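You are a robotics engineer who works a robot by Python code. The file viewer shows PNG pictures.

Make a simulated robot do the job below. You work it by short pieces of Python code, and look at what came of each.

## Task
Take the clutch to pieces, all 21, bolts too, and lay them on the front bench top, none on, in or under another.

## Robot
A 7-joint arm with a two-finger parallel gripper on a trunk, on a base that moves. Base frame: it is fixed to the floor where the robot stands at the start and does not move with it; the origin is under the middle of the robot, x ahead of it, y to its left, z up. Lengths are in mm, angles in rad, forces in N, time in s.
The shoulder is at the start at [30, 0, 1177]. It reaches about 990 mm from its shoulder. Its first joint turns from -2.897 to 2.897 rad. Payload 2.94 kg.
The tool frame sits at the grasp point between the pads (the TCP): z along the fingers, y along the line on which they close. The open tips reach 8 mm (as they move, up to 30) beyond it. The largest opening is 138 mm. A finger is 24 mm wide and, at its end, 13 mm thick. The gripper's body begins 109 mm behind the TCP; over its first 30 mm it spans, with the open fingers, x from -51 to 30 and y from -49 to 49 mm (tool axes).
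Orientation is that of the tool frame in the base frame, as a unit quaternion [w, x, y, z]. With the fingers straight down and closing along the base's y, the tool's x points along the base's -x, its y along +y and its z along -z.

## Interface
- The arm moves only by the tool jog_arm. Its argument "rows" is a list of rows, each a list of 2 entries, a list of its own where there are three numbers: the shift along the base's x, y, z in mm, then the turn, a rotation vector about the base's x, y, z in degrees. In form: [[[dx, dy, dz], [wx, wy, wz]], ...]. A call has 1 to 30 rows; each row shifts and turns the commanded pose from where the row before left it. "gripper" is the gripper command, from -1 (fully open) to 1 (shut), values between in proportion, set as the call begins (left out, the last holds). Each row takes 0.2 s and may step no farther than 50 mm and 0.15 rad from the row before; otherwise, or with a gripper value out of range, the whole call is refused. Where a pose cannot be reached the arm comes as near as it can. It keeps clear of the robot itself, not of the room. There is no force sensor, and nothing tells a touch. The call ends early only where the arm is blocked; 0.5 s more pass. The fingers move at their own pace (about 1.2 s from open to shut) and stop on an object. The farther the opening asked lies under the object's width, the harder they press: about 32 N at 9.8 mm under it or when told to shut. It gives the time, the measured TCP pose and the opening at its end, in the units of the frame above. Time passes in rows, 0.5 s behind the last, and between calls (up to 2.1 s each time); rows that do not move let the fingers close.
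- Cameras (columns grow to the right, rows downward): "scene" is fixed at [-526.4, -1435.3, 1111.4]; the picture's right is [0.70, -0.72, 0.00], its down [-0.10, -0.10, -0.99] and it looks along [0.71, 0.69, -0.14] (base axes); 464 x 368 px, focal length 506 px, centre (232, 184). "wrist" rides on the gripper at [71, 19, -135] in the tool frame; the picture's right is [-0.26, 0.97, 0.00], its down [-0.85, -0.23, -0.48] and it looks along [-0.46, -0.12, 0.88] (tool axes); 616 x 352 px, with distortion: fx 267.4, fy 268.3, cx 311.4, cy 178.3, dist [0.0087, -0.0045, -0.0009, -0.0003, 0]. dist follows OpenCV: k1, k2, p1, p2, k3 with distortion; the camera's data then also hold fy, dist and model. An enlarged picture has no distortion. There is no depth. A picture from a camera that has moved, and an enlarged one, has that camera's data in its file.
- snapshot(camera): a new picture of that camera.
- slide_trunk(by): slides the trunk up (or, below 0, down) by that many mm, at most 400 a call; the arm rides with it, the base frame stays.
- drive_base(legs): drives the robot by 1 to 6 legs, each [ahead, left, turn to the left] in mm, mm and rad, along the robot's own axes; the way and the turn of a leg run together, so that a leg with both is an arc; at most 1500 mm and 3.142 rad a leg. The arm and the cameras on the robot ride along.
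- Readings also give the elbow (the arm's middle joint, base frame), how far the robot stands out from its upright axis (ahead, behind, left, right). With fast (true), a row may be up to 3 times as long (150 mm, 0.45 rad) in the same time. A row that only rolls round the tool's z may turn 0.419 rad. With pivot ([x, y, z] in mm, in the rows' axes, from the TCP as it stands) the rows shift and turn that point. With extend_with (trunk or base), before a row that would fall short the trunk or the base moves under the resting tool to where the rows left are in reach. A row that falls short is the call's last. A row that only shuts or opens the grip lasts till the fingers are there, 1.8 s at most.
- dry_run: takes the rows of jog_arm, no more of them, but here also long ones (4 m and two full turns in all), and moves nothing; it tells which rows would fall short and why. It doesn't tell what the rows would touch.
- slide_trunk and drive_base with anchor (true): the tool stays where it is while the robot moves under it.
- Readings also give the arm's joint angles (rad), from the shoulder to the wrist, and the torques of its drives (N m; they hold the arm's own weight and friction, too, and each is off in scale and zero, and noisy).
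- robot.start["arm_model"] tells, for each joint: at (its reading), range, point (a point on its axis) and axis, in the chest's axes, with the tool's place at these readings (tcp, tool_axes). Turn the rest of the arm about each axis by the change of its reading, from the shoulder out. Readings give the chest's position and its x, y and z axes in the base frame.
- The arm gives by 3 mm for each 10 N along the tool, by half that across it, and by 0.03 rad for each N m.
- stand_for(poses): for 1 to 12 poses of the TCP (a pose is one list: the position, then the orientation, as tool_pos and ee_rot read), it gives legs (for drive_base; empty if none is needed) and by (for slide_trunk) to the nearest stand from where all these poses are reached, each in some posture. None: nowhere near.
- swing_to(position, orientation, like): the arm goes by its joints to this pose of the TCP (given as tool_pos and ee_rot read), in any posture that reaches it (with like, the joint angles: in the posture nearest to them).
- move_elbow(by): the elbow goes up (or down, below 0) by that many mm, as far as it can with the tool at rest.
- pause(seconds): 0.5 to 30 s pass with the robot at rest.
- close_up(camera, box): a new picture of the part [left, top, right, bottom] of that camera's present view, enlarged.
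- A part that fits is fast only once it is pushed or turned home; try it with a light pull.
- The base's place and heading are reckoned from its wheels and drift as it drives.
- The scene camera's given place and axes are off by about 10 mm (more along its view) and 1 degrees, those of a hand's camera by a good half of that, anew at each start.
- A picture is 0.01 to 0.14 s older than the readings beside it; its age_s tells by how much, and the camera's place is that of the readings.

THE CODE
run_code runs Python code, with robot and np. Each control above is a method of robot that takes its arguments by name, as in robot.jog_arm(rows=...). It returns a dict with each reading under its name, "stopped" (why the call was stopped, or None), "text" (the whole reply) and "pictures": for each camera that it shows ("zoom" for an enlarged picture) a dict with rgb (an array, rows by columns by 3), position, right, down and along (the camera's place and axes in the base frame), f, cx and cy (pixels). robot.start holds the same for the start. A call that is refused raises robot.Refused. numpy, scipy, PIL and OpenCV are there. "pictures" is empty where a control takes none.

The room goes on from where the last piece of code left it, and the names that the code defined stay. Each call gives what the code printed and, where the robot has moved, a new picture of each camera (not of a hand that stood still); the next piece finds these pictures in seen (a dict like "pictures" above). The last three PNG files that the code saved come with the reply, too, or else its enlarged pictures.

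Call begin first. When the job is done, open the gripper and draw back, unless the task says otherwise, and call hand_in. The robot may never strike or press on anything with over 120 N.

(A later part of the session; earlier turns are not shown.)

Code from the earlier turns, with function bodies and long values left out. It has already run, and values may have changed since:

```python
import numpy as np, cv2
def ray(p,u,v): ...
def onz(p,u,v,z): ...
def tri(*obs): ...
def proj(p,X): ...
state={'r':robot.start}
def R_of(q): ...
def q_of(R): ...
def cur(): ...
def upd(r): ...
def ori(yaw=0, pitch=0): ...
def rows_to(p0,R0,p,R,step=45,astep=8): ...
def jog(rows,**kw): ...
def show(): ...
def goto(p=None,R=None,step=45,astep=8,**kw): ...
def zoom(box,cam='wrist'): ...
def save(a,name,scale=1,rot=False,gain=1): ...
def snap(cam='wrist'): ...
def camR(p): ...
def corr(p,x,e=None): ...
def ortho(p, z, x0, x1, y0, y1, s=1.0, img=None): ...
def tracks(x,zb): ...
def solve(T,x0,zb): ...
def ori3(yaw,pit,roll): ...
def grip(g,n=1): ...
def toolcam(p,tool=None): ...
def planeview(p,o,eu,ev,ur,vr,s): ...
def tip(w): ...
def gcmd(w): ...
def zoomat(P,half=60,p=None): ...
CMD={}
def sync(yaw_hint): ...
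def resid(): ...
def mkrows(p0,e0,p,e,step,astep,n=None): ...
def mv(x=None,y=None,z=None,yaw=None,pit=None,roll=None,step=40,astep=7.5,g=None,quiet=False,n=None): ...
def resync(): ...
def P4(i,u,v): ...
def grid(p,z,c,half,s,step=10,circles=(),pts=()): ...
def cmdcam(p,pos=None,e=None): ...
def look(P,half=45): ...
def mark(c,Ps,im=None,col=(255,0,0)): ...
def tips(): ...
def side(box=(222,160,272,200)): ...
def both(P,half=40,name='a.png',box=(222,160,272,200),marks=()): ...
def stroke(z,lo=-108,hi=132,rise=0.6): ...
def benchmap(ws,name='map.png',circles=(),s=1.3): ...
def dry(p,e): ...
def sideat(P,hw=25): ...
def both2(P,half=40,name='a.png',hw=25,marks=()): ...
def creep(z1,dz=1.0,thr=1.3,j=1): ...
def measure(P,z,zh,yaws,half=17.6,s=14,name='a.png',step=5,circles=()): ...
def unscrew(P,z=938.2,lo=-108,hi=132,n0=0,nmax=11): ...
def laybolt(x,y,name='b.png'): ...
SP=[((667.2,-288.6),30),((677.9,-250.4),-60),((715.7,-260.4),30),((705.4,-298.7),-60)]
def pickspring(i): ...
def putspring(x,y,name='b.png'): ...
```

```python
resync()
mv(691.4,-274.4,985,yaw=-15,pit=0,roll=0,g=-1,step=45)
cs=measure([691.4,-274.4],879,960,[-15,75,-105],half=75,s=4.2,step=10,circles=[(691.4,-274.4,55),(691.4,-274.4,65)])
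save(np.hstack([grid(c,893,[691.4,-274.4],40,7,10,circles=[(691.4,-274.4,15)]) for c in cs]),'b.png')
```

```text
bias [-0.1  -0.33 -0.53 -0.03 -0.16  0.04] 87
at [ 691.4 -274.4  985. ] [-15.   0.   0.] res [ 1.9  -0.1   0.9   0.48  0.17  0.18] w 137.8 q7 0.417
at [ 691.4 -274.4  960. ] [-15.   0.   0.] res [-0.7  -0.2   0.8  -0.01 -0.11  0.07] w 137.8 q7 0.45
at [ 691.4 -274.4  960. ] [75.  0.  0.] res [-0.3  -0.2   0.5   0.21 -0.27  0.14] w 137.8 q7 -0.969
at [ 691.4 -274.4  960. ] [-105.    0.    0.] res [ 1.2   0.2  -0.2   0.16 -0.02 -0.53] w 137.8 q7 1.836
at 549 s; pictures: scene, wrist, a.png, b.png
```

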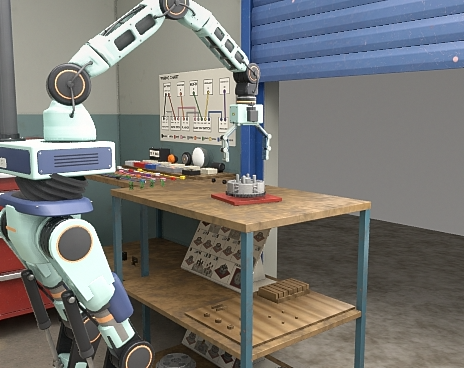

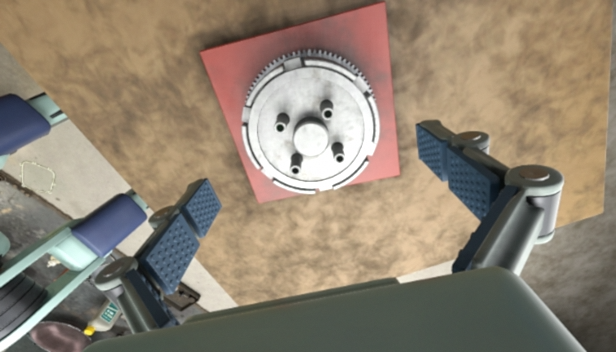

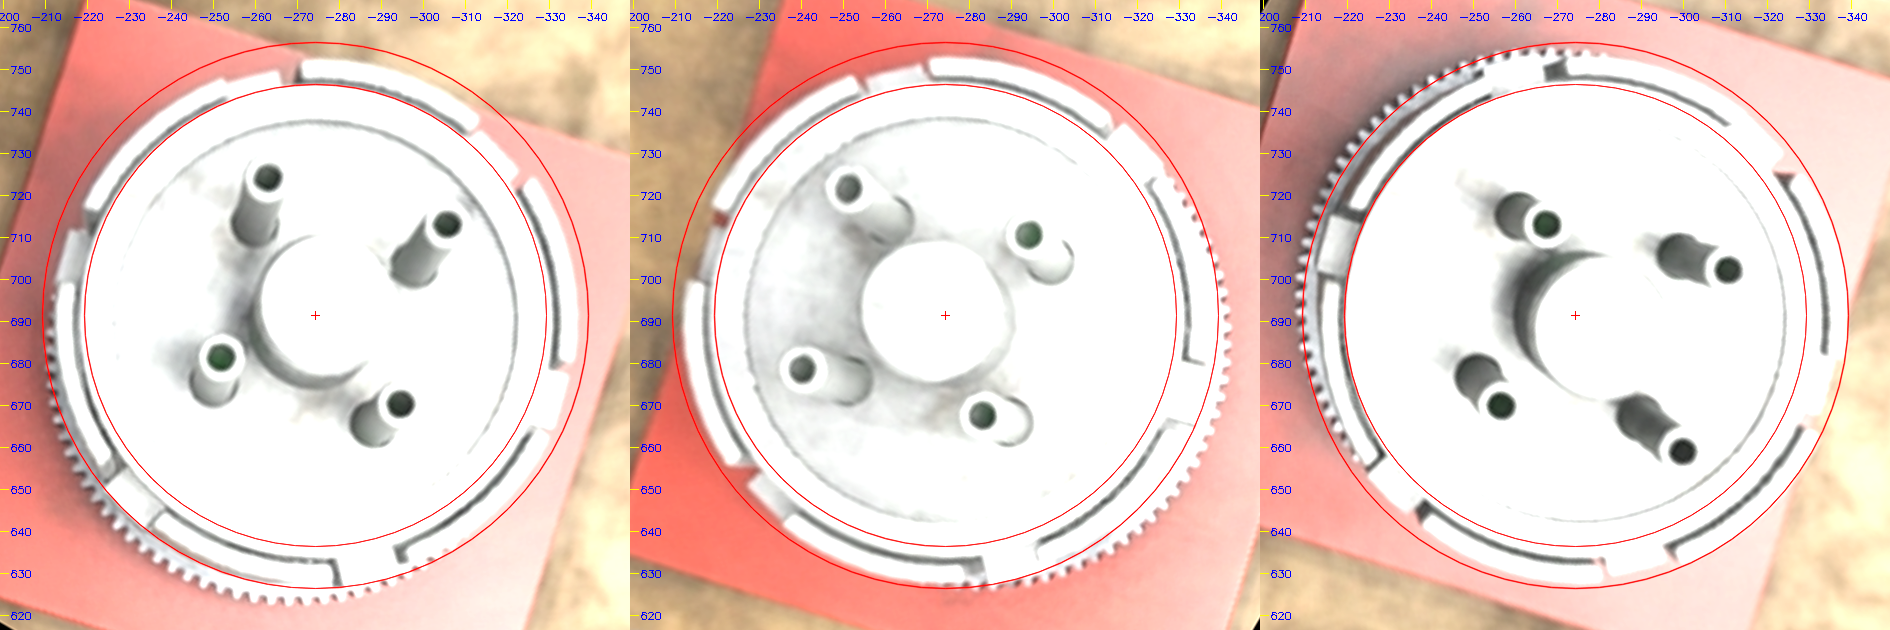

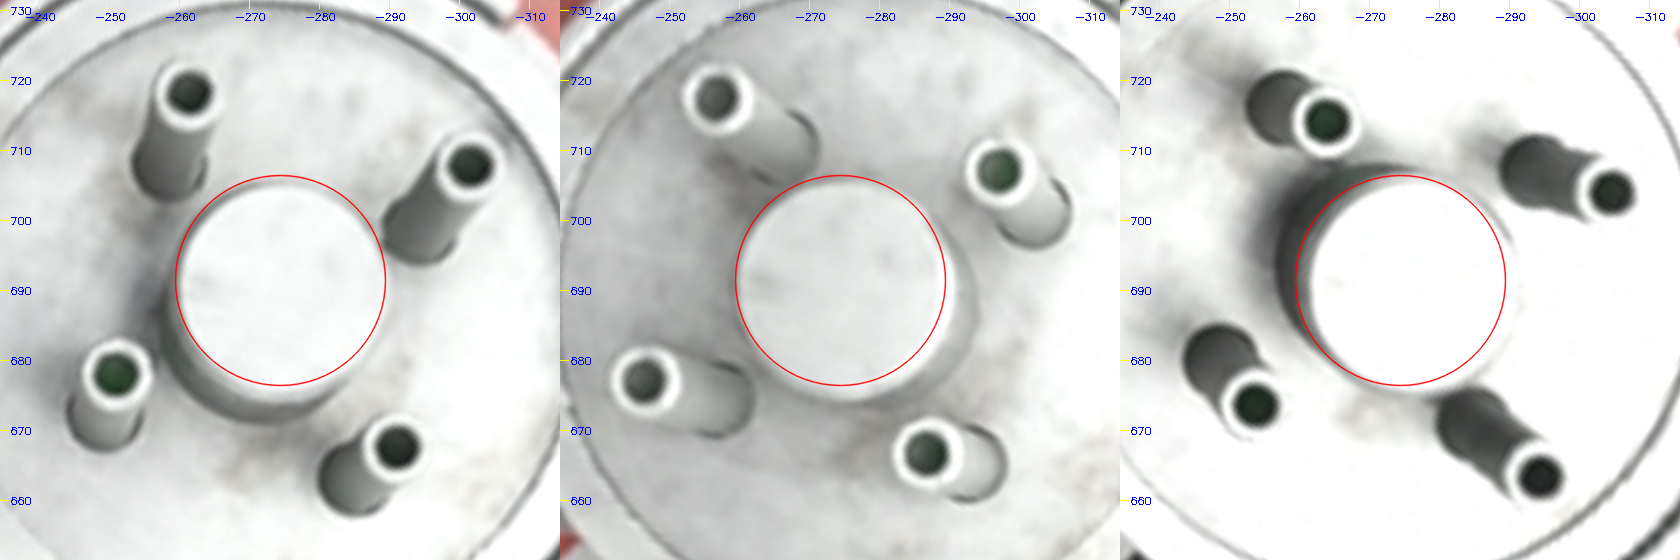

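```python
def lift(z1,dz=3,lim=3.2):
    while CMD['p'][2]<z1-1e-6:
        r=mv(z=min(z1,CMD['p'][2]+dz),quiet=True); d=resid(); t=r['joint torques']
        print(round(CMD['p'][2],1),d[:3],t[1],t[3],t[5],'w',r['width'])
        if d[2]<-lim: print('BINDS'); return False
    return True
mv(690.7,-274.8,960,g=gcmd(42));mv(yaw=-15,astep=20); mv(z=930); mv(z=909,step=7)
c,s=both2([690.7,-274.8,890],50,'b.png')
w=grip(1);print(w,resid(),state['r']['joint torques'])
lift(921,3)
c,s=both2([690.7,-274.8,890],50)
```

```text
at [ 690.7 -274.8  960. ] [-105.    0.    0.] res [ 0.9  -0.9   0.8   0.23 -0.11 -0.27] w 41.5 q7 1.829
at [ 690.7 -274.8  960. ] [-15.   0.   0.] res [ 0.6  -0.4   0.6  -0.13 -0.1   0.3 ] w 41.5 q7 0.454
at [ 690.7 -274.8  930. ] [-15.   0.   0.] res [ 0.4   0.8   0.2  -0.11  0.01  0.18] w 41.5 q7 0.469
at [ 690.7 -274.8  909. ] [-15.   0.   0.] res [ 0.4   0.1   0.2  -0.11  0.01  0.05] w 41.5 q7 0.478
31.9 [ 0.    0.4   0.1  -0.24 -0.08  0.05] [0.77, -18.89, 4.51, -5.8, 0.09, -0.03, -0.01]
912.0 [ 0.1  0.5 -4.1] -19.89 -6.76 0.05 w 31.9
BINDS
at 555 s; pictures: scene, wrist, b.png, a.png
```

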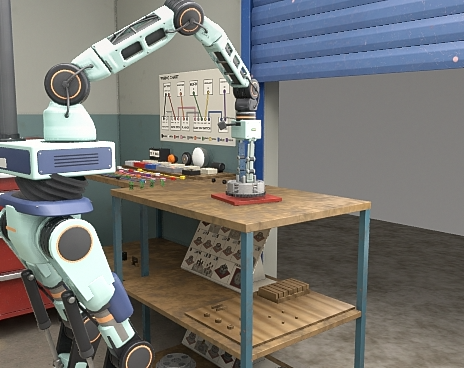

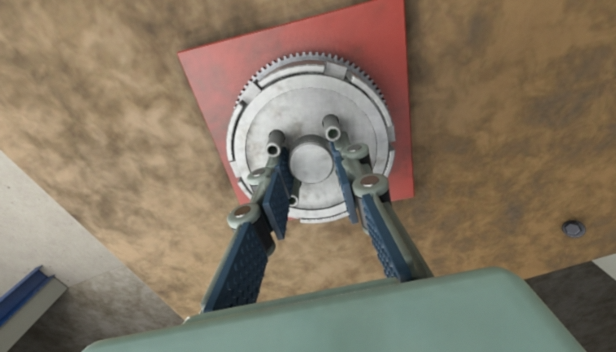

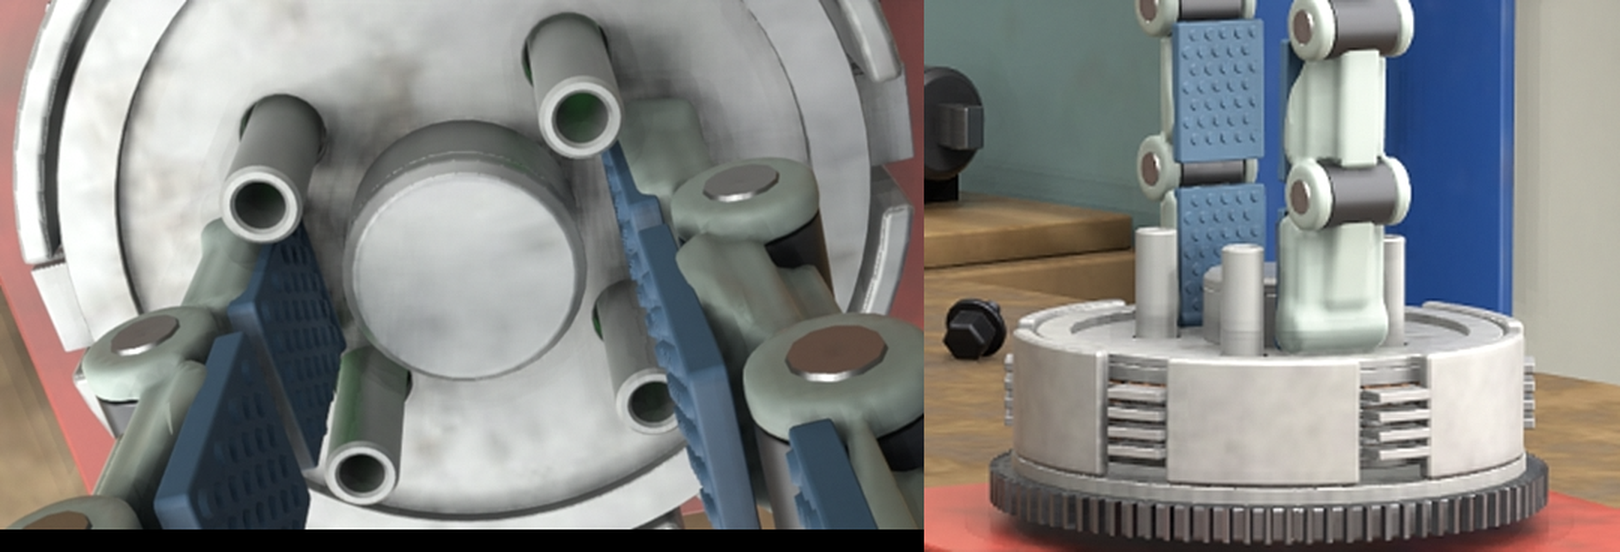

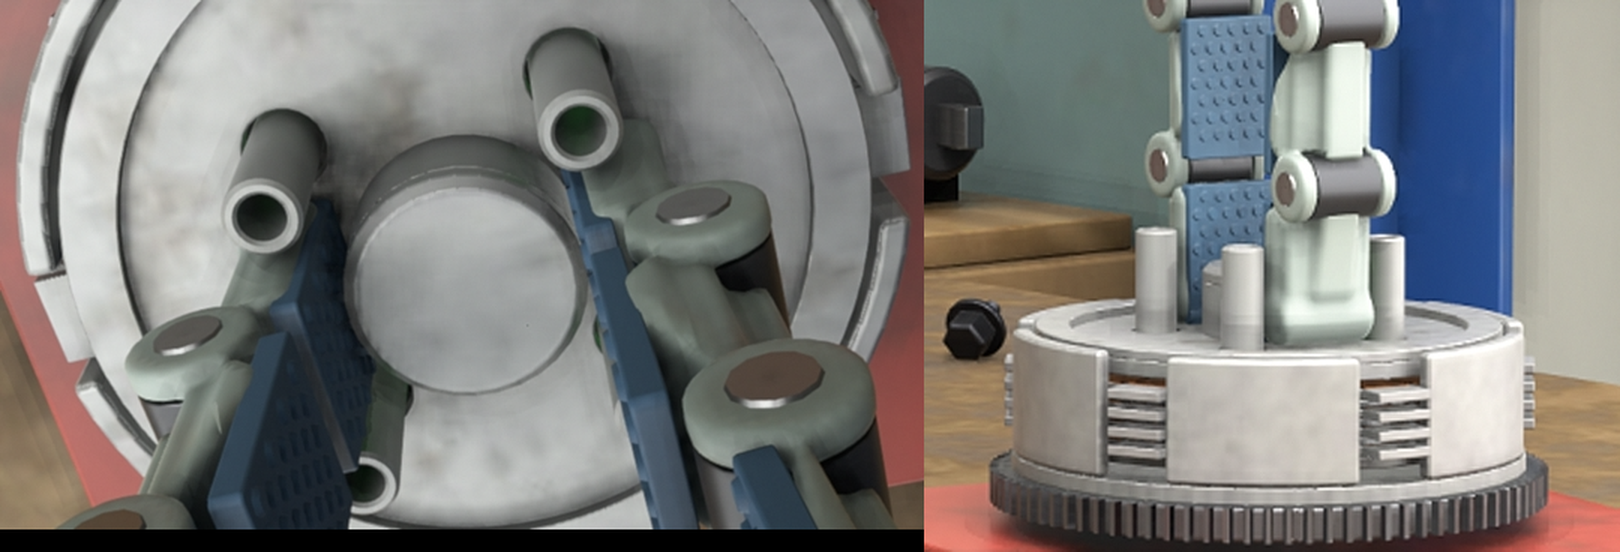

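```python
def lift(z1,dz=3,lim=4.0,dt=4.5):
    t0=state['r']['joint torques'][1]
    while CMD['p'][2]<z1-1e-6:
        r=mv(z=min(z1,CMD['p'][2]+dz),quiet=True); d=resid(); t=r['joint torques']
        print(round(CMD['p'][2],1),d[:3],t[1],t[3],t[5],'w',r['width'])
        if d[2]<-lim-2 or (d[2]<-lim+1 and t0-t[1]>dt): print('BINDS'); return False
    return True
if lift(945,3): mv(z=965,step=10)
c,s=both2([690.7,-274.8,910],70,hw=30)
```

```text
915.0 [ 0.1  0.  -0.1] -20.09 -6.76 0.1 w 31.9
918.0 [ 0.5 -0.2 -0.1] -19.84 -6.9 0.07 w 31.9
921.0 [ 0.2 -0.5 -0.8] -19.9 -6.88 0.08 w 31.9
924.0 [ 1.3  1.8 -0.6] -19.33 -6.91 0.11 w 31.9
927.0 [ 0.8 -1.   0.1] -19.34 -6.56 0.05 w 31.9
930.0 [-1.   0.1 -2. ] -19.51 -6.68 0.03 w 31.9
933.0 [-0.4  2.  -1.6] -19.82 -6.22 -0.12 w 31.9
936.0 [0.7 0.4 0. ] -19.3 -6.8 0.04 w 31.9
939.0 [ 0.8 -0.1 -1.5] -20.29 -6.8 0.1 w 31.9
942.0 [-0.3  1.1 -0.8] -19.28 -6.74 0.12 w 31.9
945.0 [ 1.4  0.8 -1.1] -19.41 -6.8 0.03 w 31.9
at [ 690.7 -274.8  965. ] [-15.   0.   0.] res [ 0.   -0.7  -1.   -0.11  0.01  0.05] w 31.9 q7 0.456
at 562 s; pictures: scene, wrist, a.png
```

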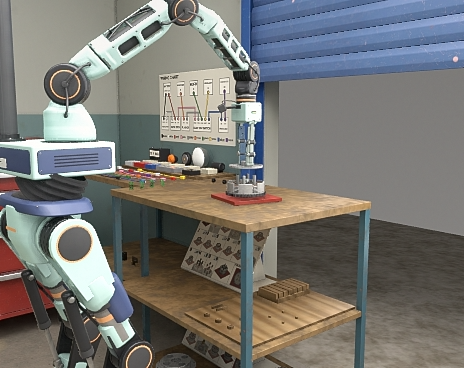

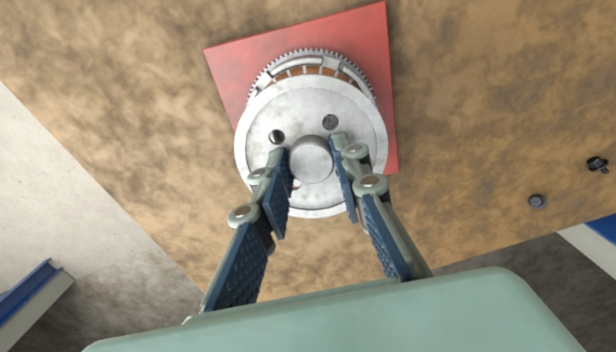

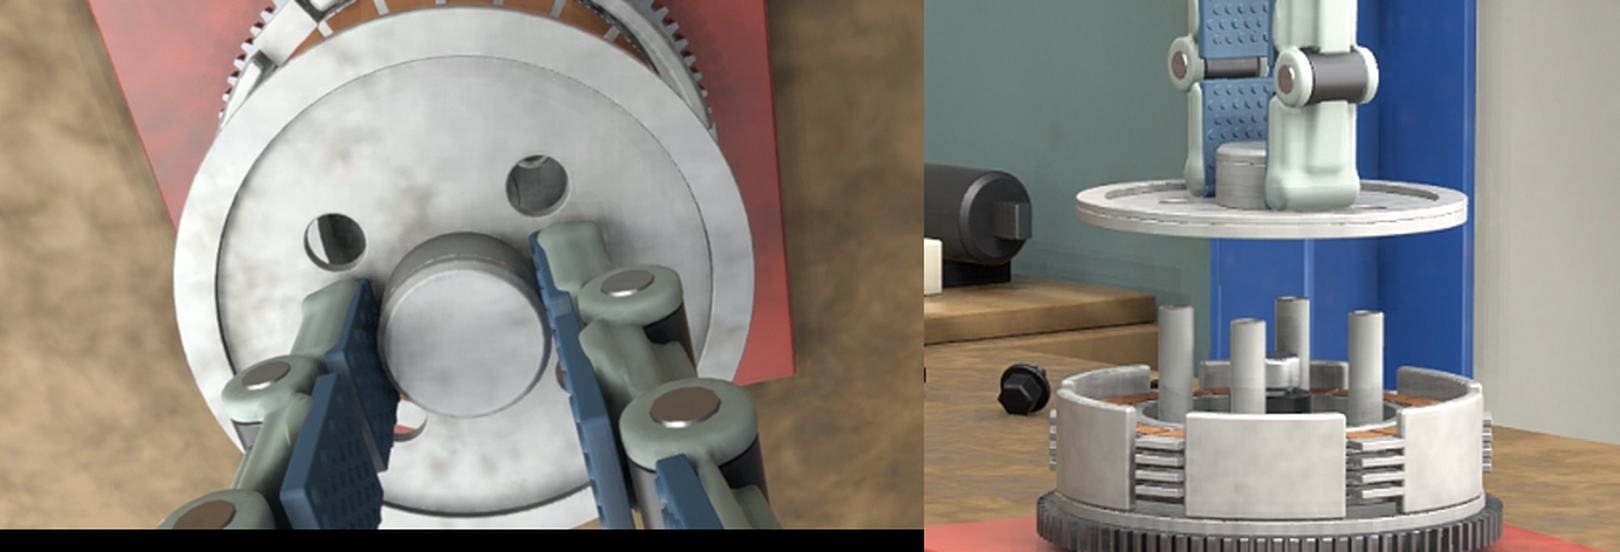

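```python
mv(700,-60,965,yaw=-5); mv(z=875); mv(z=862,step=7)
t=creep(852,1.0,1.6); zt=CMD['p'][2]
grip(gcmd(50)); mv(z=900,step=15)
c,s=both2([700,-60,830],70,hw=30)
save(grid(c,841,[700,-60],65,6,10,circles=[(700,-60,16)]),'b.png')
for p,e in [((880,-290,860),(-5,-25,0)),((880,-290,980),(-5,-25,0))]: print(dry(p,e))
```

```text
at [700. -60. 965.] [-5.  0.  0.] res [-0.7   0.7   0.2   0.01  0.23 -0.04] w 31.9 q7 0.661
at [700. -60. 875.] [-5.  0.  0.] res [-1.1   1.3  -2.2   0.    0.    0.07] w 31.9 q7 0.705
at [700. -60. 862.] [-5.  0.  0.] res [-0.5   0.7   0.7   0.    0.11  0.07] w 31.9 q7 0.709
861.0 859.4 -20.53 -5.8 -0.12
860.0 859.2 -19.92 -6.24 -0.13
859.0 858.0 -20.9 -5.73 0.01
858.0 857.8 -20.17 -5.83 0.09
857.0 855.2 -20.94 -5.58 -0.11
856.0 855.2 -19.99 -6.13 -0.05
855.0 854.7 -21.08 -5.94 -0.07
854.0 854.6 -20.5 -5.5 -0.03
853.0 854.5 -18.58 -5.77 -0.04
touch
at [700. -60. 900.] [-5.  0.  0.] res [ 0.1   0.2  -0.7   0.    0.    0.07] w 50.0 q7 0.702
every row is in reach
every row is in reach
at 571 s; pictures: scene, wrist, a.png, b.png
```

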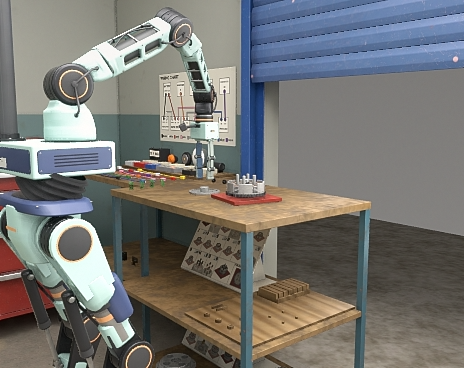

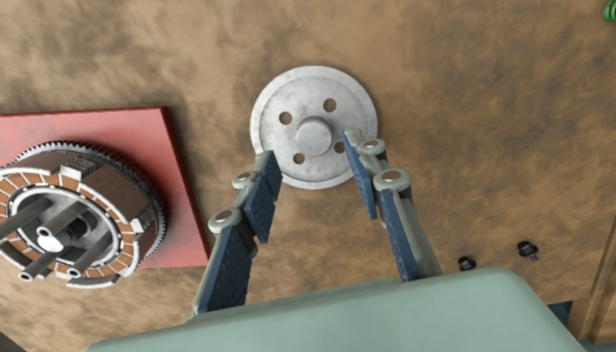

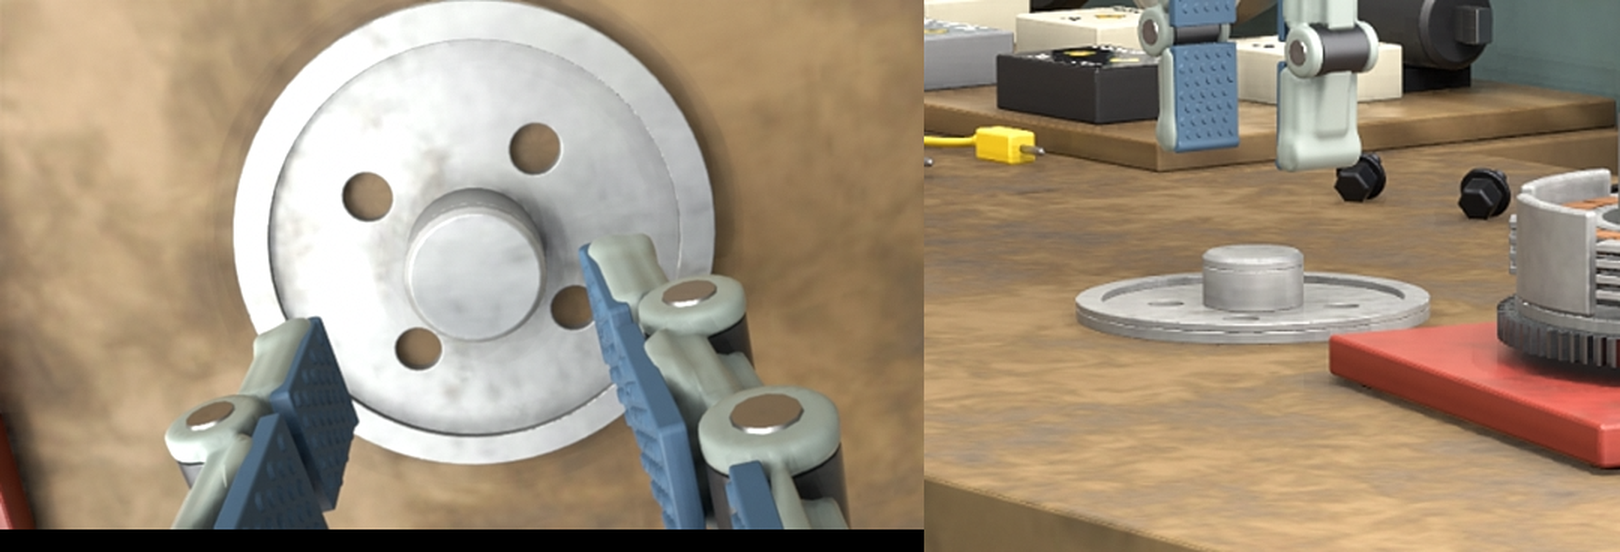

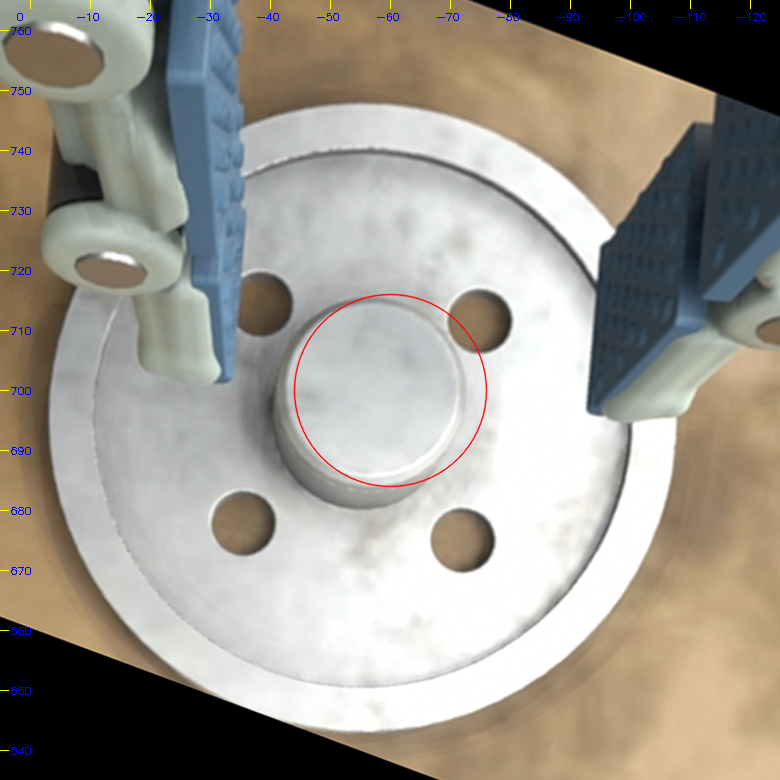

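```python
mv(694.5,-57,900,yaw=0,pit=-22); mv(z=870,step=15); mv(z=858,step=6)
w=grip(1);print(w,resid())
mv(z=868,step=5); mv(z=990); 
c,s=both2([700,-57,960],70,'b.png',hw=30)
assert 29<state['r']['width']<33
mv(878,-285,990); mv(z=885); mv(z=865,step=7)
t=creep(853,1.0,1.4)
if t: mv(z=CMD['p'][2]+1)
grip(gcmd(50)); mv(z=900,step=15); mv(z=980)
c,s=both2([884,-285,830],80,hw=35)
```

```text
at [694.5 -57.  900. ] [  0. -22.   0.] res [-0.2   0.   -0.3   0.2  -0.15  0.16] w 50.0 q7 1.145
at [694.5 -57.  870. ] [  0. -22.   0.] res [-1.1   0.1   1.1   0.22  0.1   0.04] w 50.0 q7 1.23
at [694.5 -57.  858. ] [  0. -22.   0.] res [-0.3   0.3  -0.4   0.2   0.1   0.16] w 50.0 q7 1.283
31.8 [-0.3   0.4  -0.2   0.2   0.1   0.16]
at [694.5 -57.  868. ] [  0. -22.   0.] res [-0.7   0.8  -0.3   0.2   0.1   0.16] w 31.8 q7 1.244
at [694.5 -57.  990. ] [  0. -22.   0.] res [ 0.4   0.9  -1.3   0.22  0.1   0.04] w 31.8 q7 0.911
at [ 878. -285.  990.] [  0. -22.   0.] res [-0.4  -0.6   0.3   0.32  0.1   0.18] w 31.8 q7 0.129
at [ 878. -285.  885.] [  0. -22.   0.] res [-0.5   0.4  -0.2   0.2  -0.01  0.16] w 31.8 q7 0.176
at [ 878. -285.  865.] [  0. -22.   0.] res [ 0.3   1.1  -0.4   0.32 -0.01  0.18] w 31.8 q7 0.176
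864.0 863.7 -23.92 -7.2 -0.98
863.0 863.2 -23.84 -7.17 -0.93
862.0 862.3 -24.42 -7.05 -0.91
861.0 862.3 -23.43 -7.17 -0.79
860.0 859.5 -24.39 -7.1 -0.94
859.0 858.9 -23.71 -7.33 -0.9
858.0 857.1 -23.58 -6.66 -0.99
857.0 857.0 -22.92 -7.04 -0.72
856.0 857.0 -21.91 -6.26 -0.62
touch
at [ 878. -285.  857.] [  0. -22.   0.] res [ 0.1   0.6   0.7   0.32 -0.01  0.18] w 31.8 q7 0.178
at [ 878. -285.  900.] [  0. -22.   0.] res [-1.9   1.1   0.1   0.22 -0.01  0.04] w 49.8 q7 0.168
at [ 878. -285.  980.] [  0. -22.   0.] res [-0.7  -1.2  -0.1   0.34 -0.01  0.07] w 49.8 q7 0.136
at 588 s; pictures: scene, wrist, b.png, a.png
```

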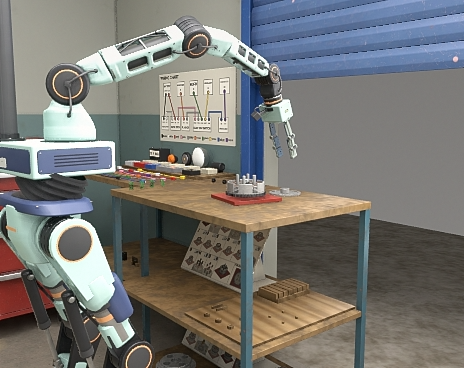

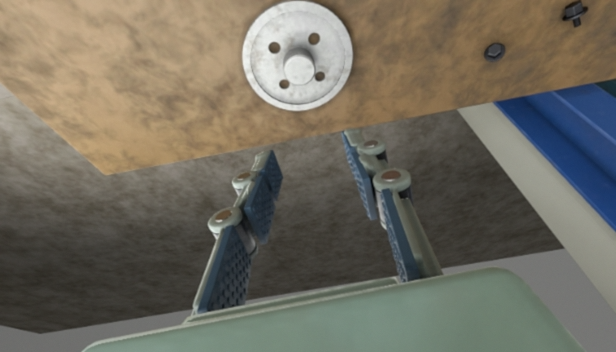

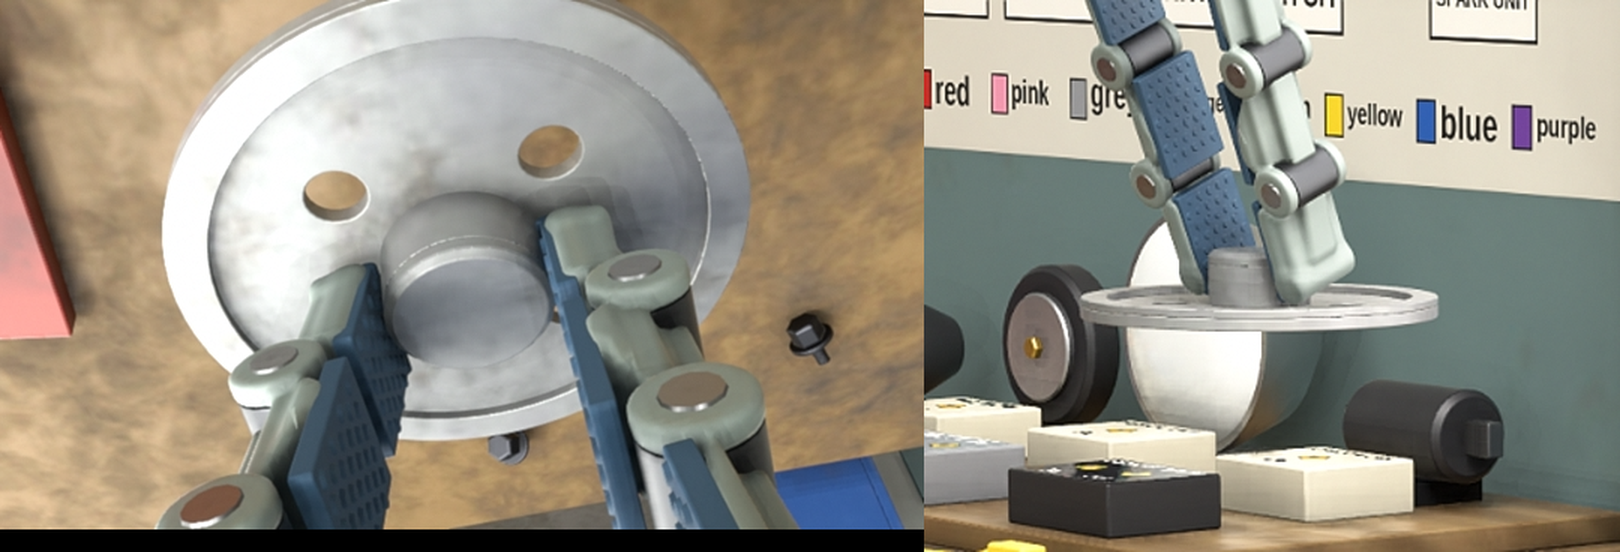

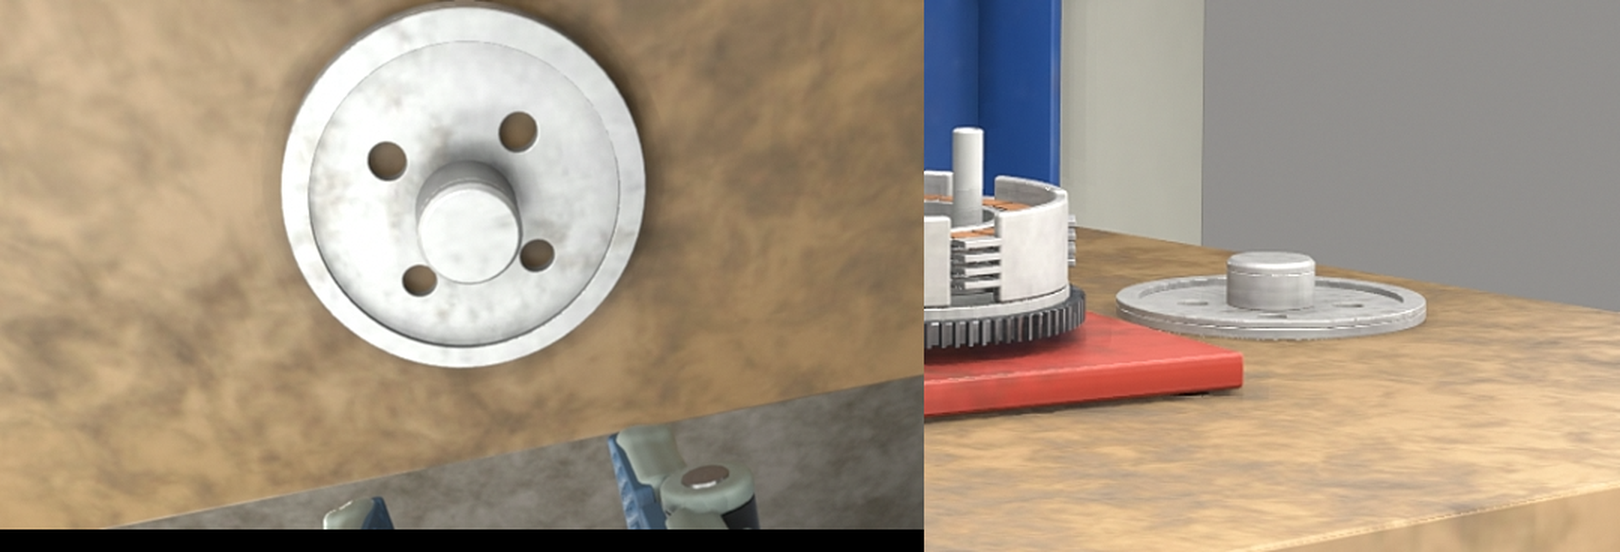

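```python
mv(690.7,-274.8,985,yaw=-15,pit=0,g=-1)
CC=np.array([690.7,-274.8])
cs=[]
for yaw,pit,p in [(-15,0,(690.7,-274.8,940)),(75,0,(690.7,-274.8,940)),(-15,22,(715,-282,945)),(-15,-20,(672,-270,935))]:
    mv(*p,yaw=yaw,pit=pit);robot.pause(seconds=0.5)
    cs.append(look([*CC,872],85))
save(np.vstack([np.hstack([cs[0]['rgb'],cs[1]['rgb']]),np.hstack([cs[2]['rgb'],cs[3]['rgb']])]),'c.png',1.55)
s=sideat([*CC,870],22);save(s['rgb'],'s.png',2.5)
```

```text
at [ 690.7 -274.8  985. ] [-15.   0.   0.] res [-1.8   0.1  -0.6  -0.11  0.01  0.18] w 137.9 q7 0.445
at [ 690.7 -274.8  940. ] [-15.   0.   0.] res [-0.8  -0.6  -1.3  -0.08  0.24  0.18] w 137.9 q7 0.461
at [ 690.7 -274.8  940. ] [75.  0.  0.] res [-0.4  -0.7  -0.8   0.07 -0.09  0.05] w 137.9 q7 -0.937
at [ 715. -282.  945.] [-15.  22.   0.] res [ 0.4  -0.6  -0.6   0.12  0.08 -0.12] w 137.9 q7 0.23
at [ 672. -270.  935.] [-15. -20.   0.] res [ 0.4  -0.6   0.2  -0.03  0.01 -0.06] w 137.9 q7 0.855
at 600 s; pictures: scene, wrist, c.png, s.png
```

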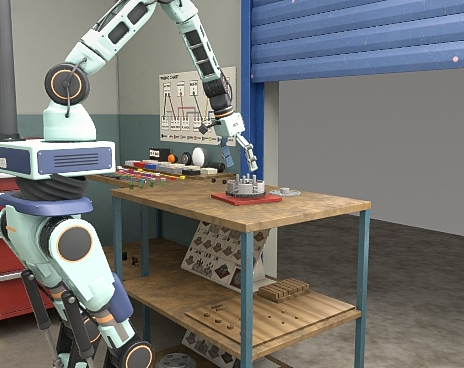

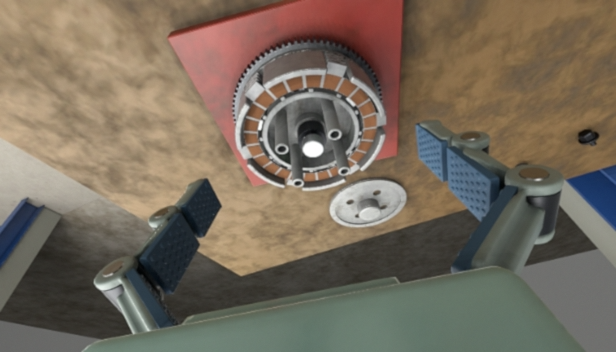

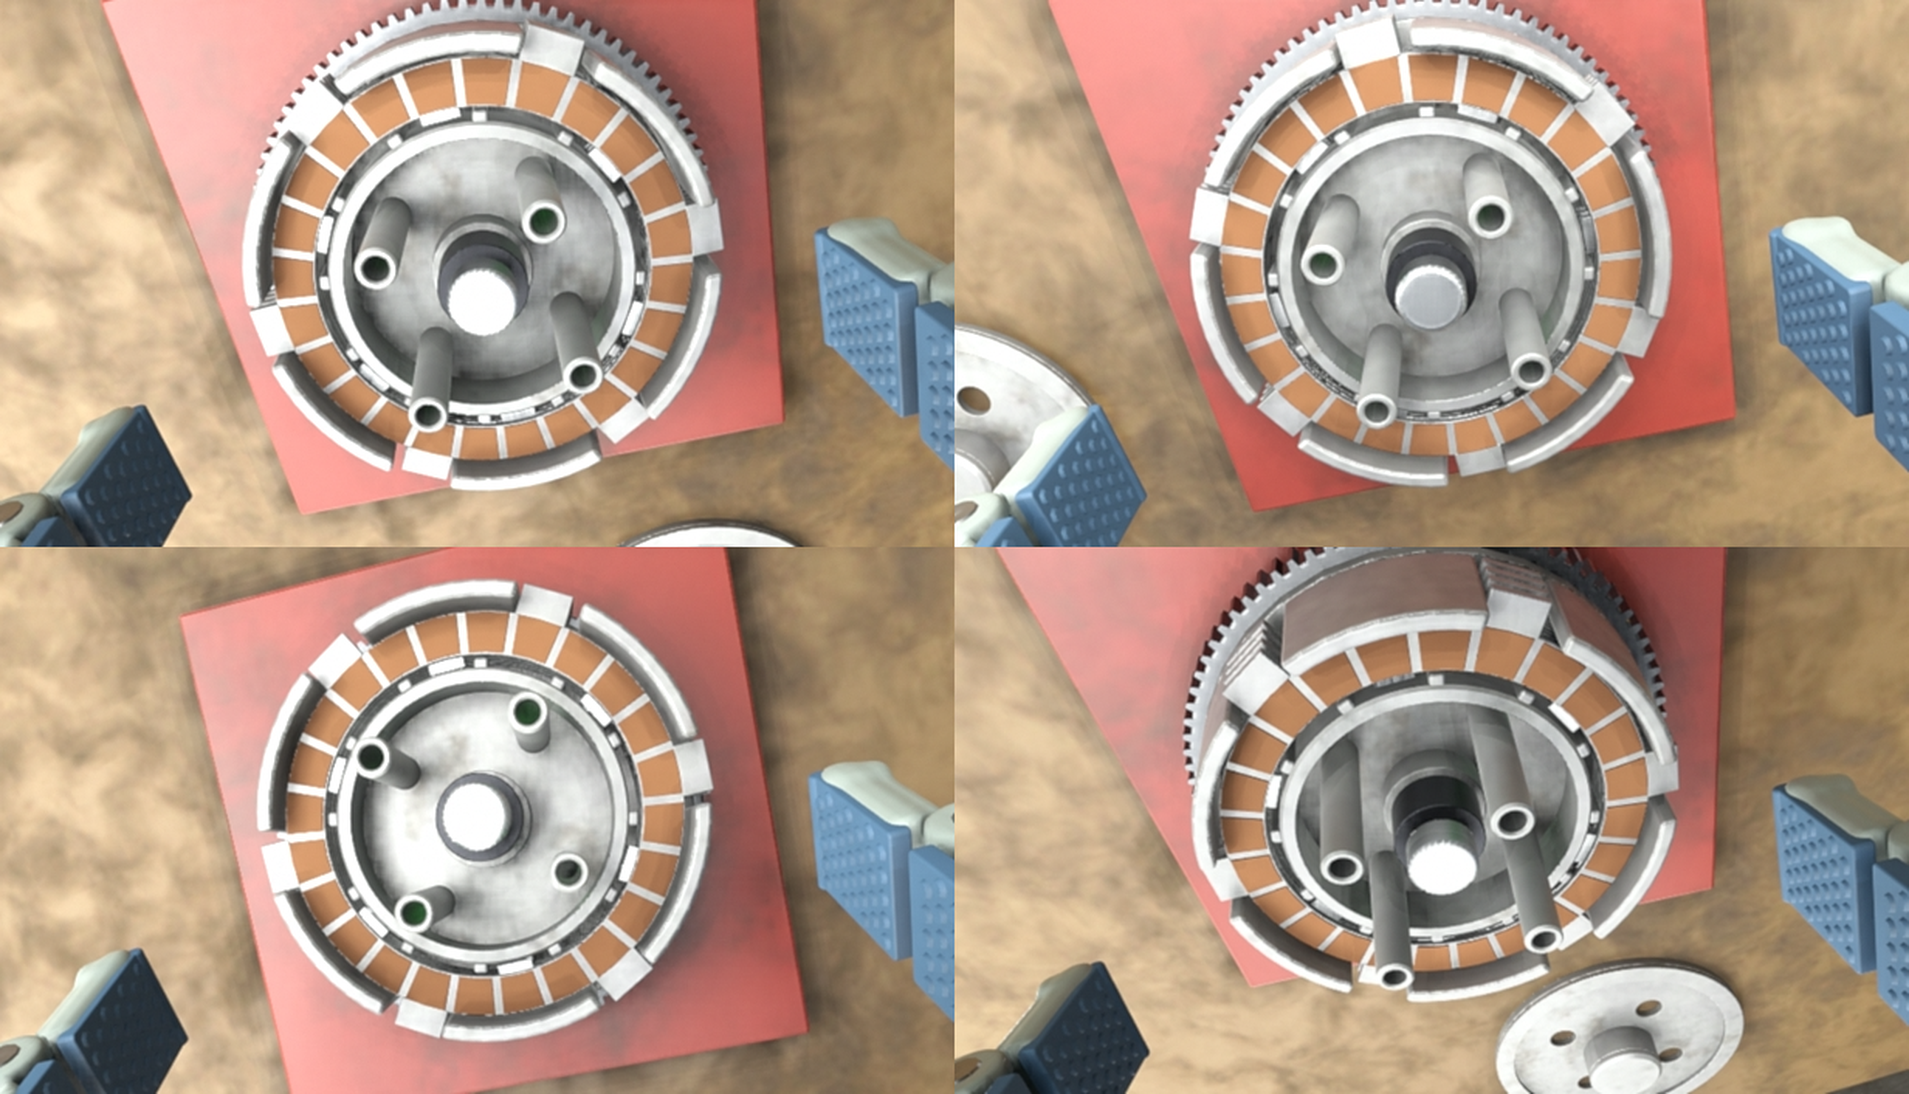

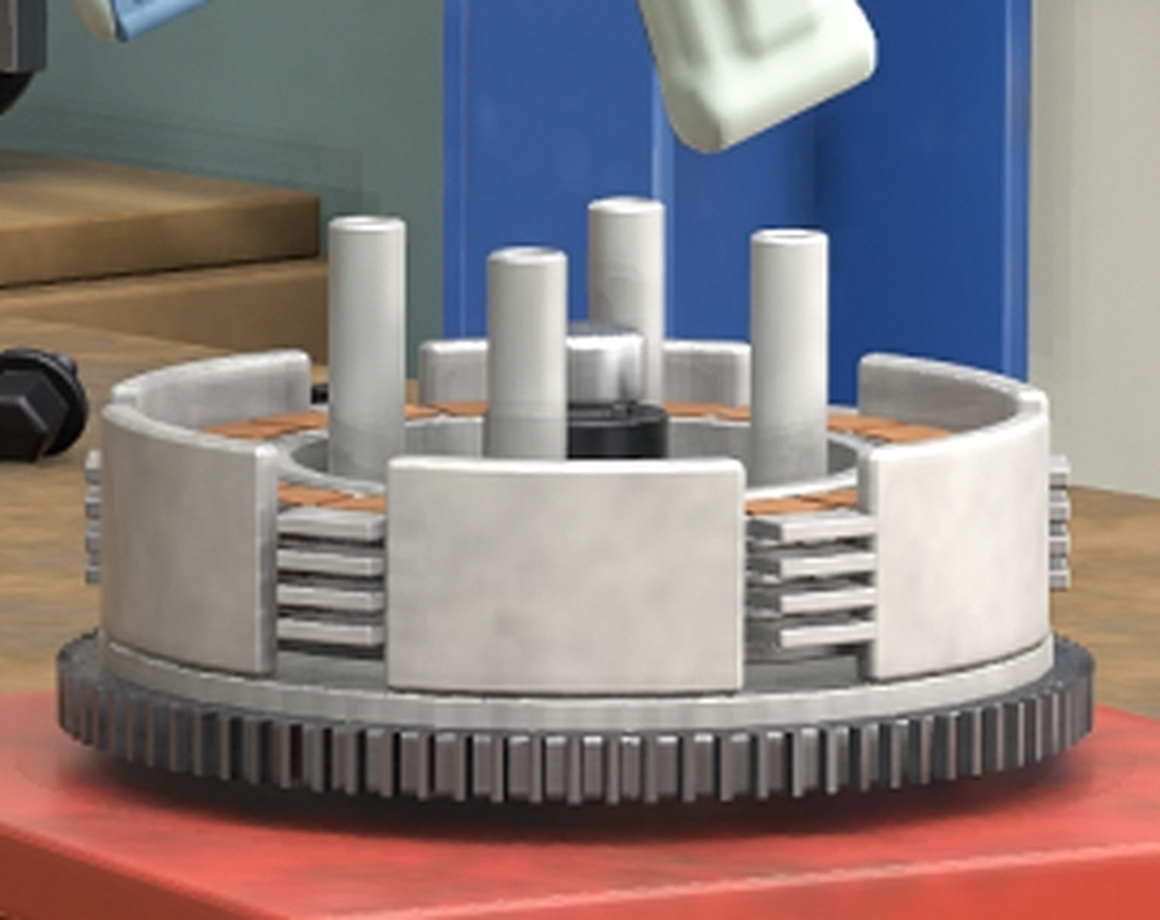

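```python
def P4(i,u,v,s=1.55): return (cs[i],(u-(616*s if i%2 else 0)+0.5)/s-0.5,(v-(353*s if i>1 else 0)+0.5)/s-0.5)
print('pusher',tri(P4(0,481,302),P4(1,1430,297),P4(2,474,815),P4(3,1442,866)))
print('post',tri(P4(0,544,221),P4(2,527,712),P4(3,1512,819)))
print('post',tri(P4(0,375,267),P4(2,371,757),P4(3,1342,866)))
print('post',tri(P4(0,428,412),P4(2,413,913),P4(3,1393,975)))
print('post',tri(P4(0,582,373),P4(2,569,871),P4(3,1543,937)))
mv(690.7,-274.8,960,yaw=-15,pit=0,g=gcmd(28)); grip(gcmd(28)); mv(z=935); mv(z=910,step=7)
c,s=both2([*CC,885],45)
```

```text
pusher (array([ 691.3 , -274.42,  889.83]), [0.88, 0.76, 0.75, 0.29])
post (array([ 677.23, -249.93,  903.87]), [0.72, 0.4, 0.4])
post (array([ 667.29, -288.23,  904.07]), [0.45, 0.24, 0.26])
post (array([ 705.48, -298.09,  903.99]), [0.47, 0.25, 0.25])
post (array([ 715.21, -259.61,  904.19]), [0.53, 0.26, 0.31])
at [ 690.7 -274.8  960. ] [-15.   0.   0.] res [ 0.9  -1.6  -0.9   0.14  0.21 -0.06] w 28.3 q7 0.466
at [ 690.7 -274.8  935. ] [-15.   0.   0.] res [-0.5   0.4  -0.1   0.06  0.45 -0.06] w 28.3 q7 0.492
at [ 690.7 -274.8  910. ] [-15.   0.   0.] res [-1.    0.   -0.7   0.03  0.23 -0.06] w 28.3 q7 0.503
at 604 s; pictures: scene, wrist, a.png
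```

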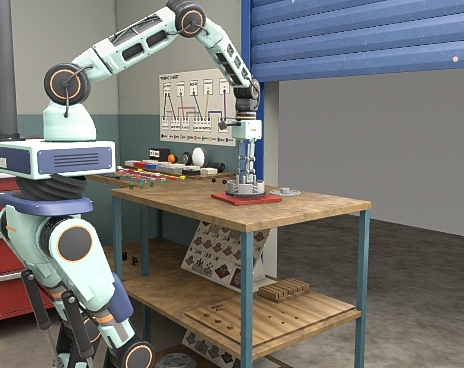

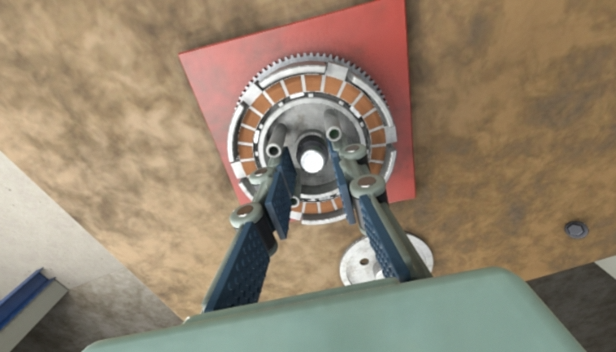

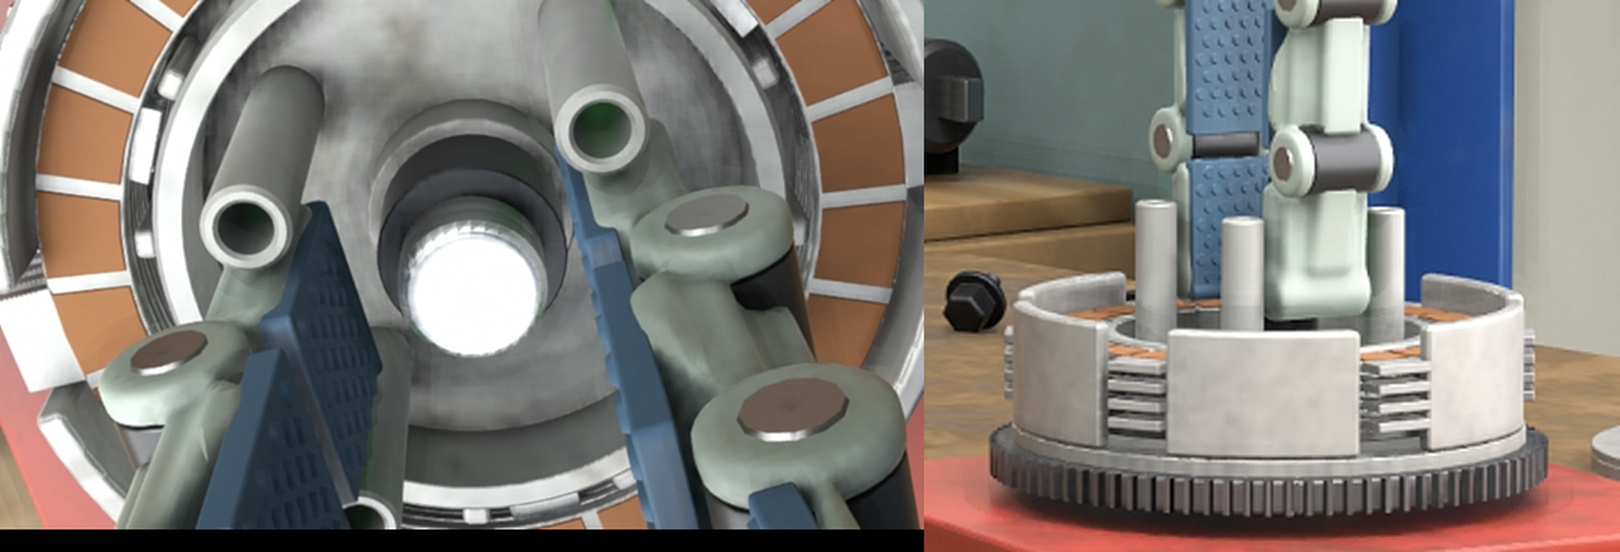

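```python
CC=np.array([691.3,-274.3])
mv(*CC,911.2)
w=grip(1);print(w,resid(),state['r']['joint torques'])
if lift(929,3): mv(z=965,step=10)
c,s=both2([*CC,915],45)
```

```text
at [ 691.3 -274.3  911.2] [-15.   0.   0.] res [-0.6  -0.1   1.    0.03  0.23  0.05] w 28.3 q7 0.501
18.2 [-0.3   0.1   0.9   0.03  0.23  0.05] [0.58, -19.37, 4.97, -5.85, 0.12, -0.03, 0.0]
914.2 [-1.8 -0.2 -0.9] -18.84 -5.98 0.06 w 18.2
917.2 [-1.3  0.5  0.3] -19.11 -6.25 0.09 w 18.2
920.2 [-0.2 -1.6 -0.4] -19.13 -6.33 0.08 w 18.2
923.2 [ 0.3 -0.7  0.4] -18.67 -6.19 0.08 w 18.2
926.2 [-0.5 -1.1  0.5] -18.9 -6.43 0.09 w 18.2
929.0 [-0.5 -1.5  0.2] -19.34 -5.97 0.14 w 18.2
at [ 691.3 -274.3  965. ] [-15.   0.   0.] res [-0.1   0.1  -0.3   0.01  0.11  0.05] w 18.2 q7 0.464
at 610 s; pictures: scene, wrist, a.png
```

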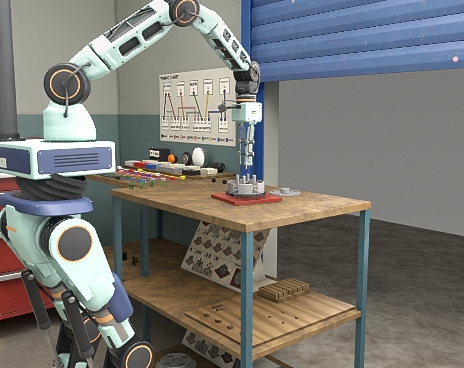

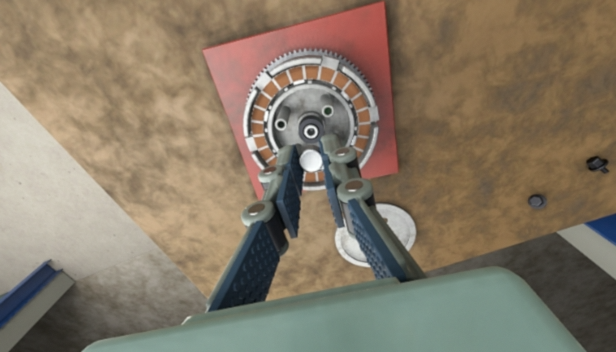

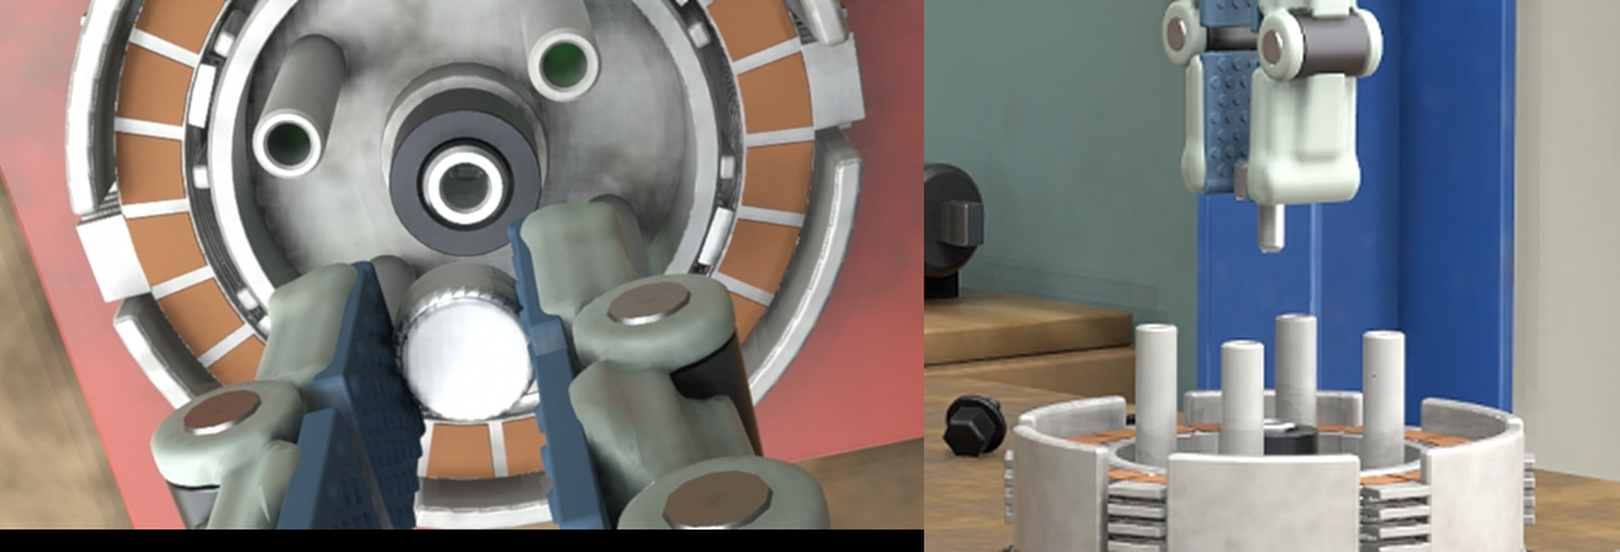

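```python
mv(z=1000); mv(893,-152,990,yaw=-15,pit=-52,step=30)
mv(z=880); mv(z=852,step=8)
t=creep(845,1.0,1.2)
if t: mv(z=CMD['p'][2]+1)
grip(gcmd(23)); robot.pause(seconds=1); grip(gcmd(32)); robot.pause(seconds=0.5)
mv(z=900,step=15)
c,s=both2([925,-160,825],70,'b.png')
robot.pause(seconds=3)
c2=look([925,-160,825],70); save(np.hstack([c['rgb'],c2['rgb']]),'a.png',1.3)
```

```text
at [ 691.3 -274.3 1000. ] [-15.   0.   0.] res [-0.3   0.2   0.5   0.01  0.11  0.05] w 18.2 q7 0.454
at [ 893. -152.  990.] [-15. -52.   0.] res [ 0.4  -2.2   0.8  -0.02  0.22 -0.11] w 18.2 q7 2.178
at [ 893. -152.  880.] [-15. -52.   0.] res [-0.5   0.4   0.3   0.14 -0.17  0.25] w 18.2 q7 2.48
at [ 893. -152.  852.] [-15. -52.   0.] res [0.5  0.3  0.4  0.18 0.09 0.25] w 18.2 q7 2.529
851.0 851.5 -21.75 -7.23 1.37
850.0 849.6 -22.03 -7.18 1.39
849.0 849.1 -21.86 -7.13 1.36
848.0 847.2 -22.1 -6.84 1.38
847.0 847.6 -21.06 -6.47 0.93
846.0 847.6 -20.03 -6.19 0.86
touch
at [ 893. -152.  847.] [-15. -52.   0.] res [-1.   -1.    0.6   0.04 -0.15  0.2 ] w 18.2 q7 2.536
at [ 893. -152.  900.] [-15. -52.   0.] res [-1.6   0.8  -0.1   0.   -0.05  0.3 ] w 31.8 q7 2.445
at 626 s; pictures: scene, wrist, b.png, a.png
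```

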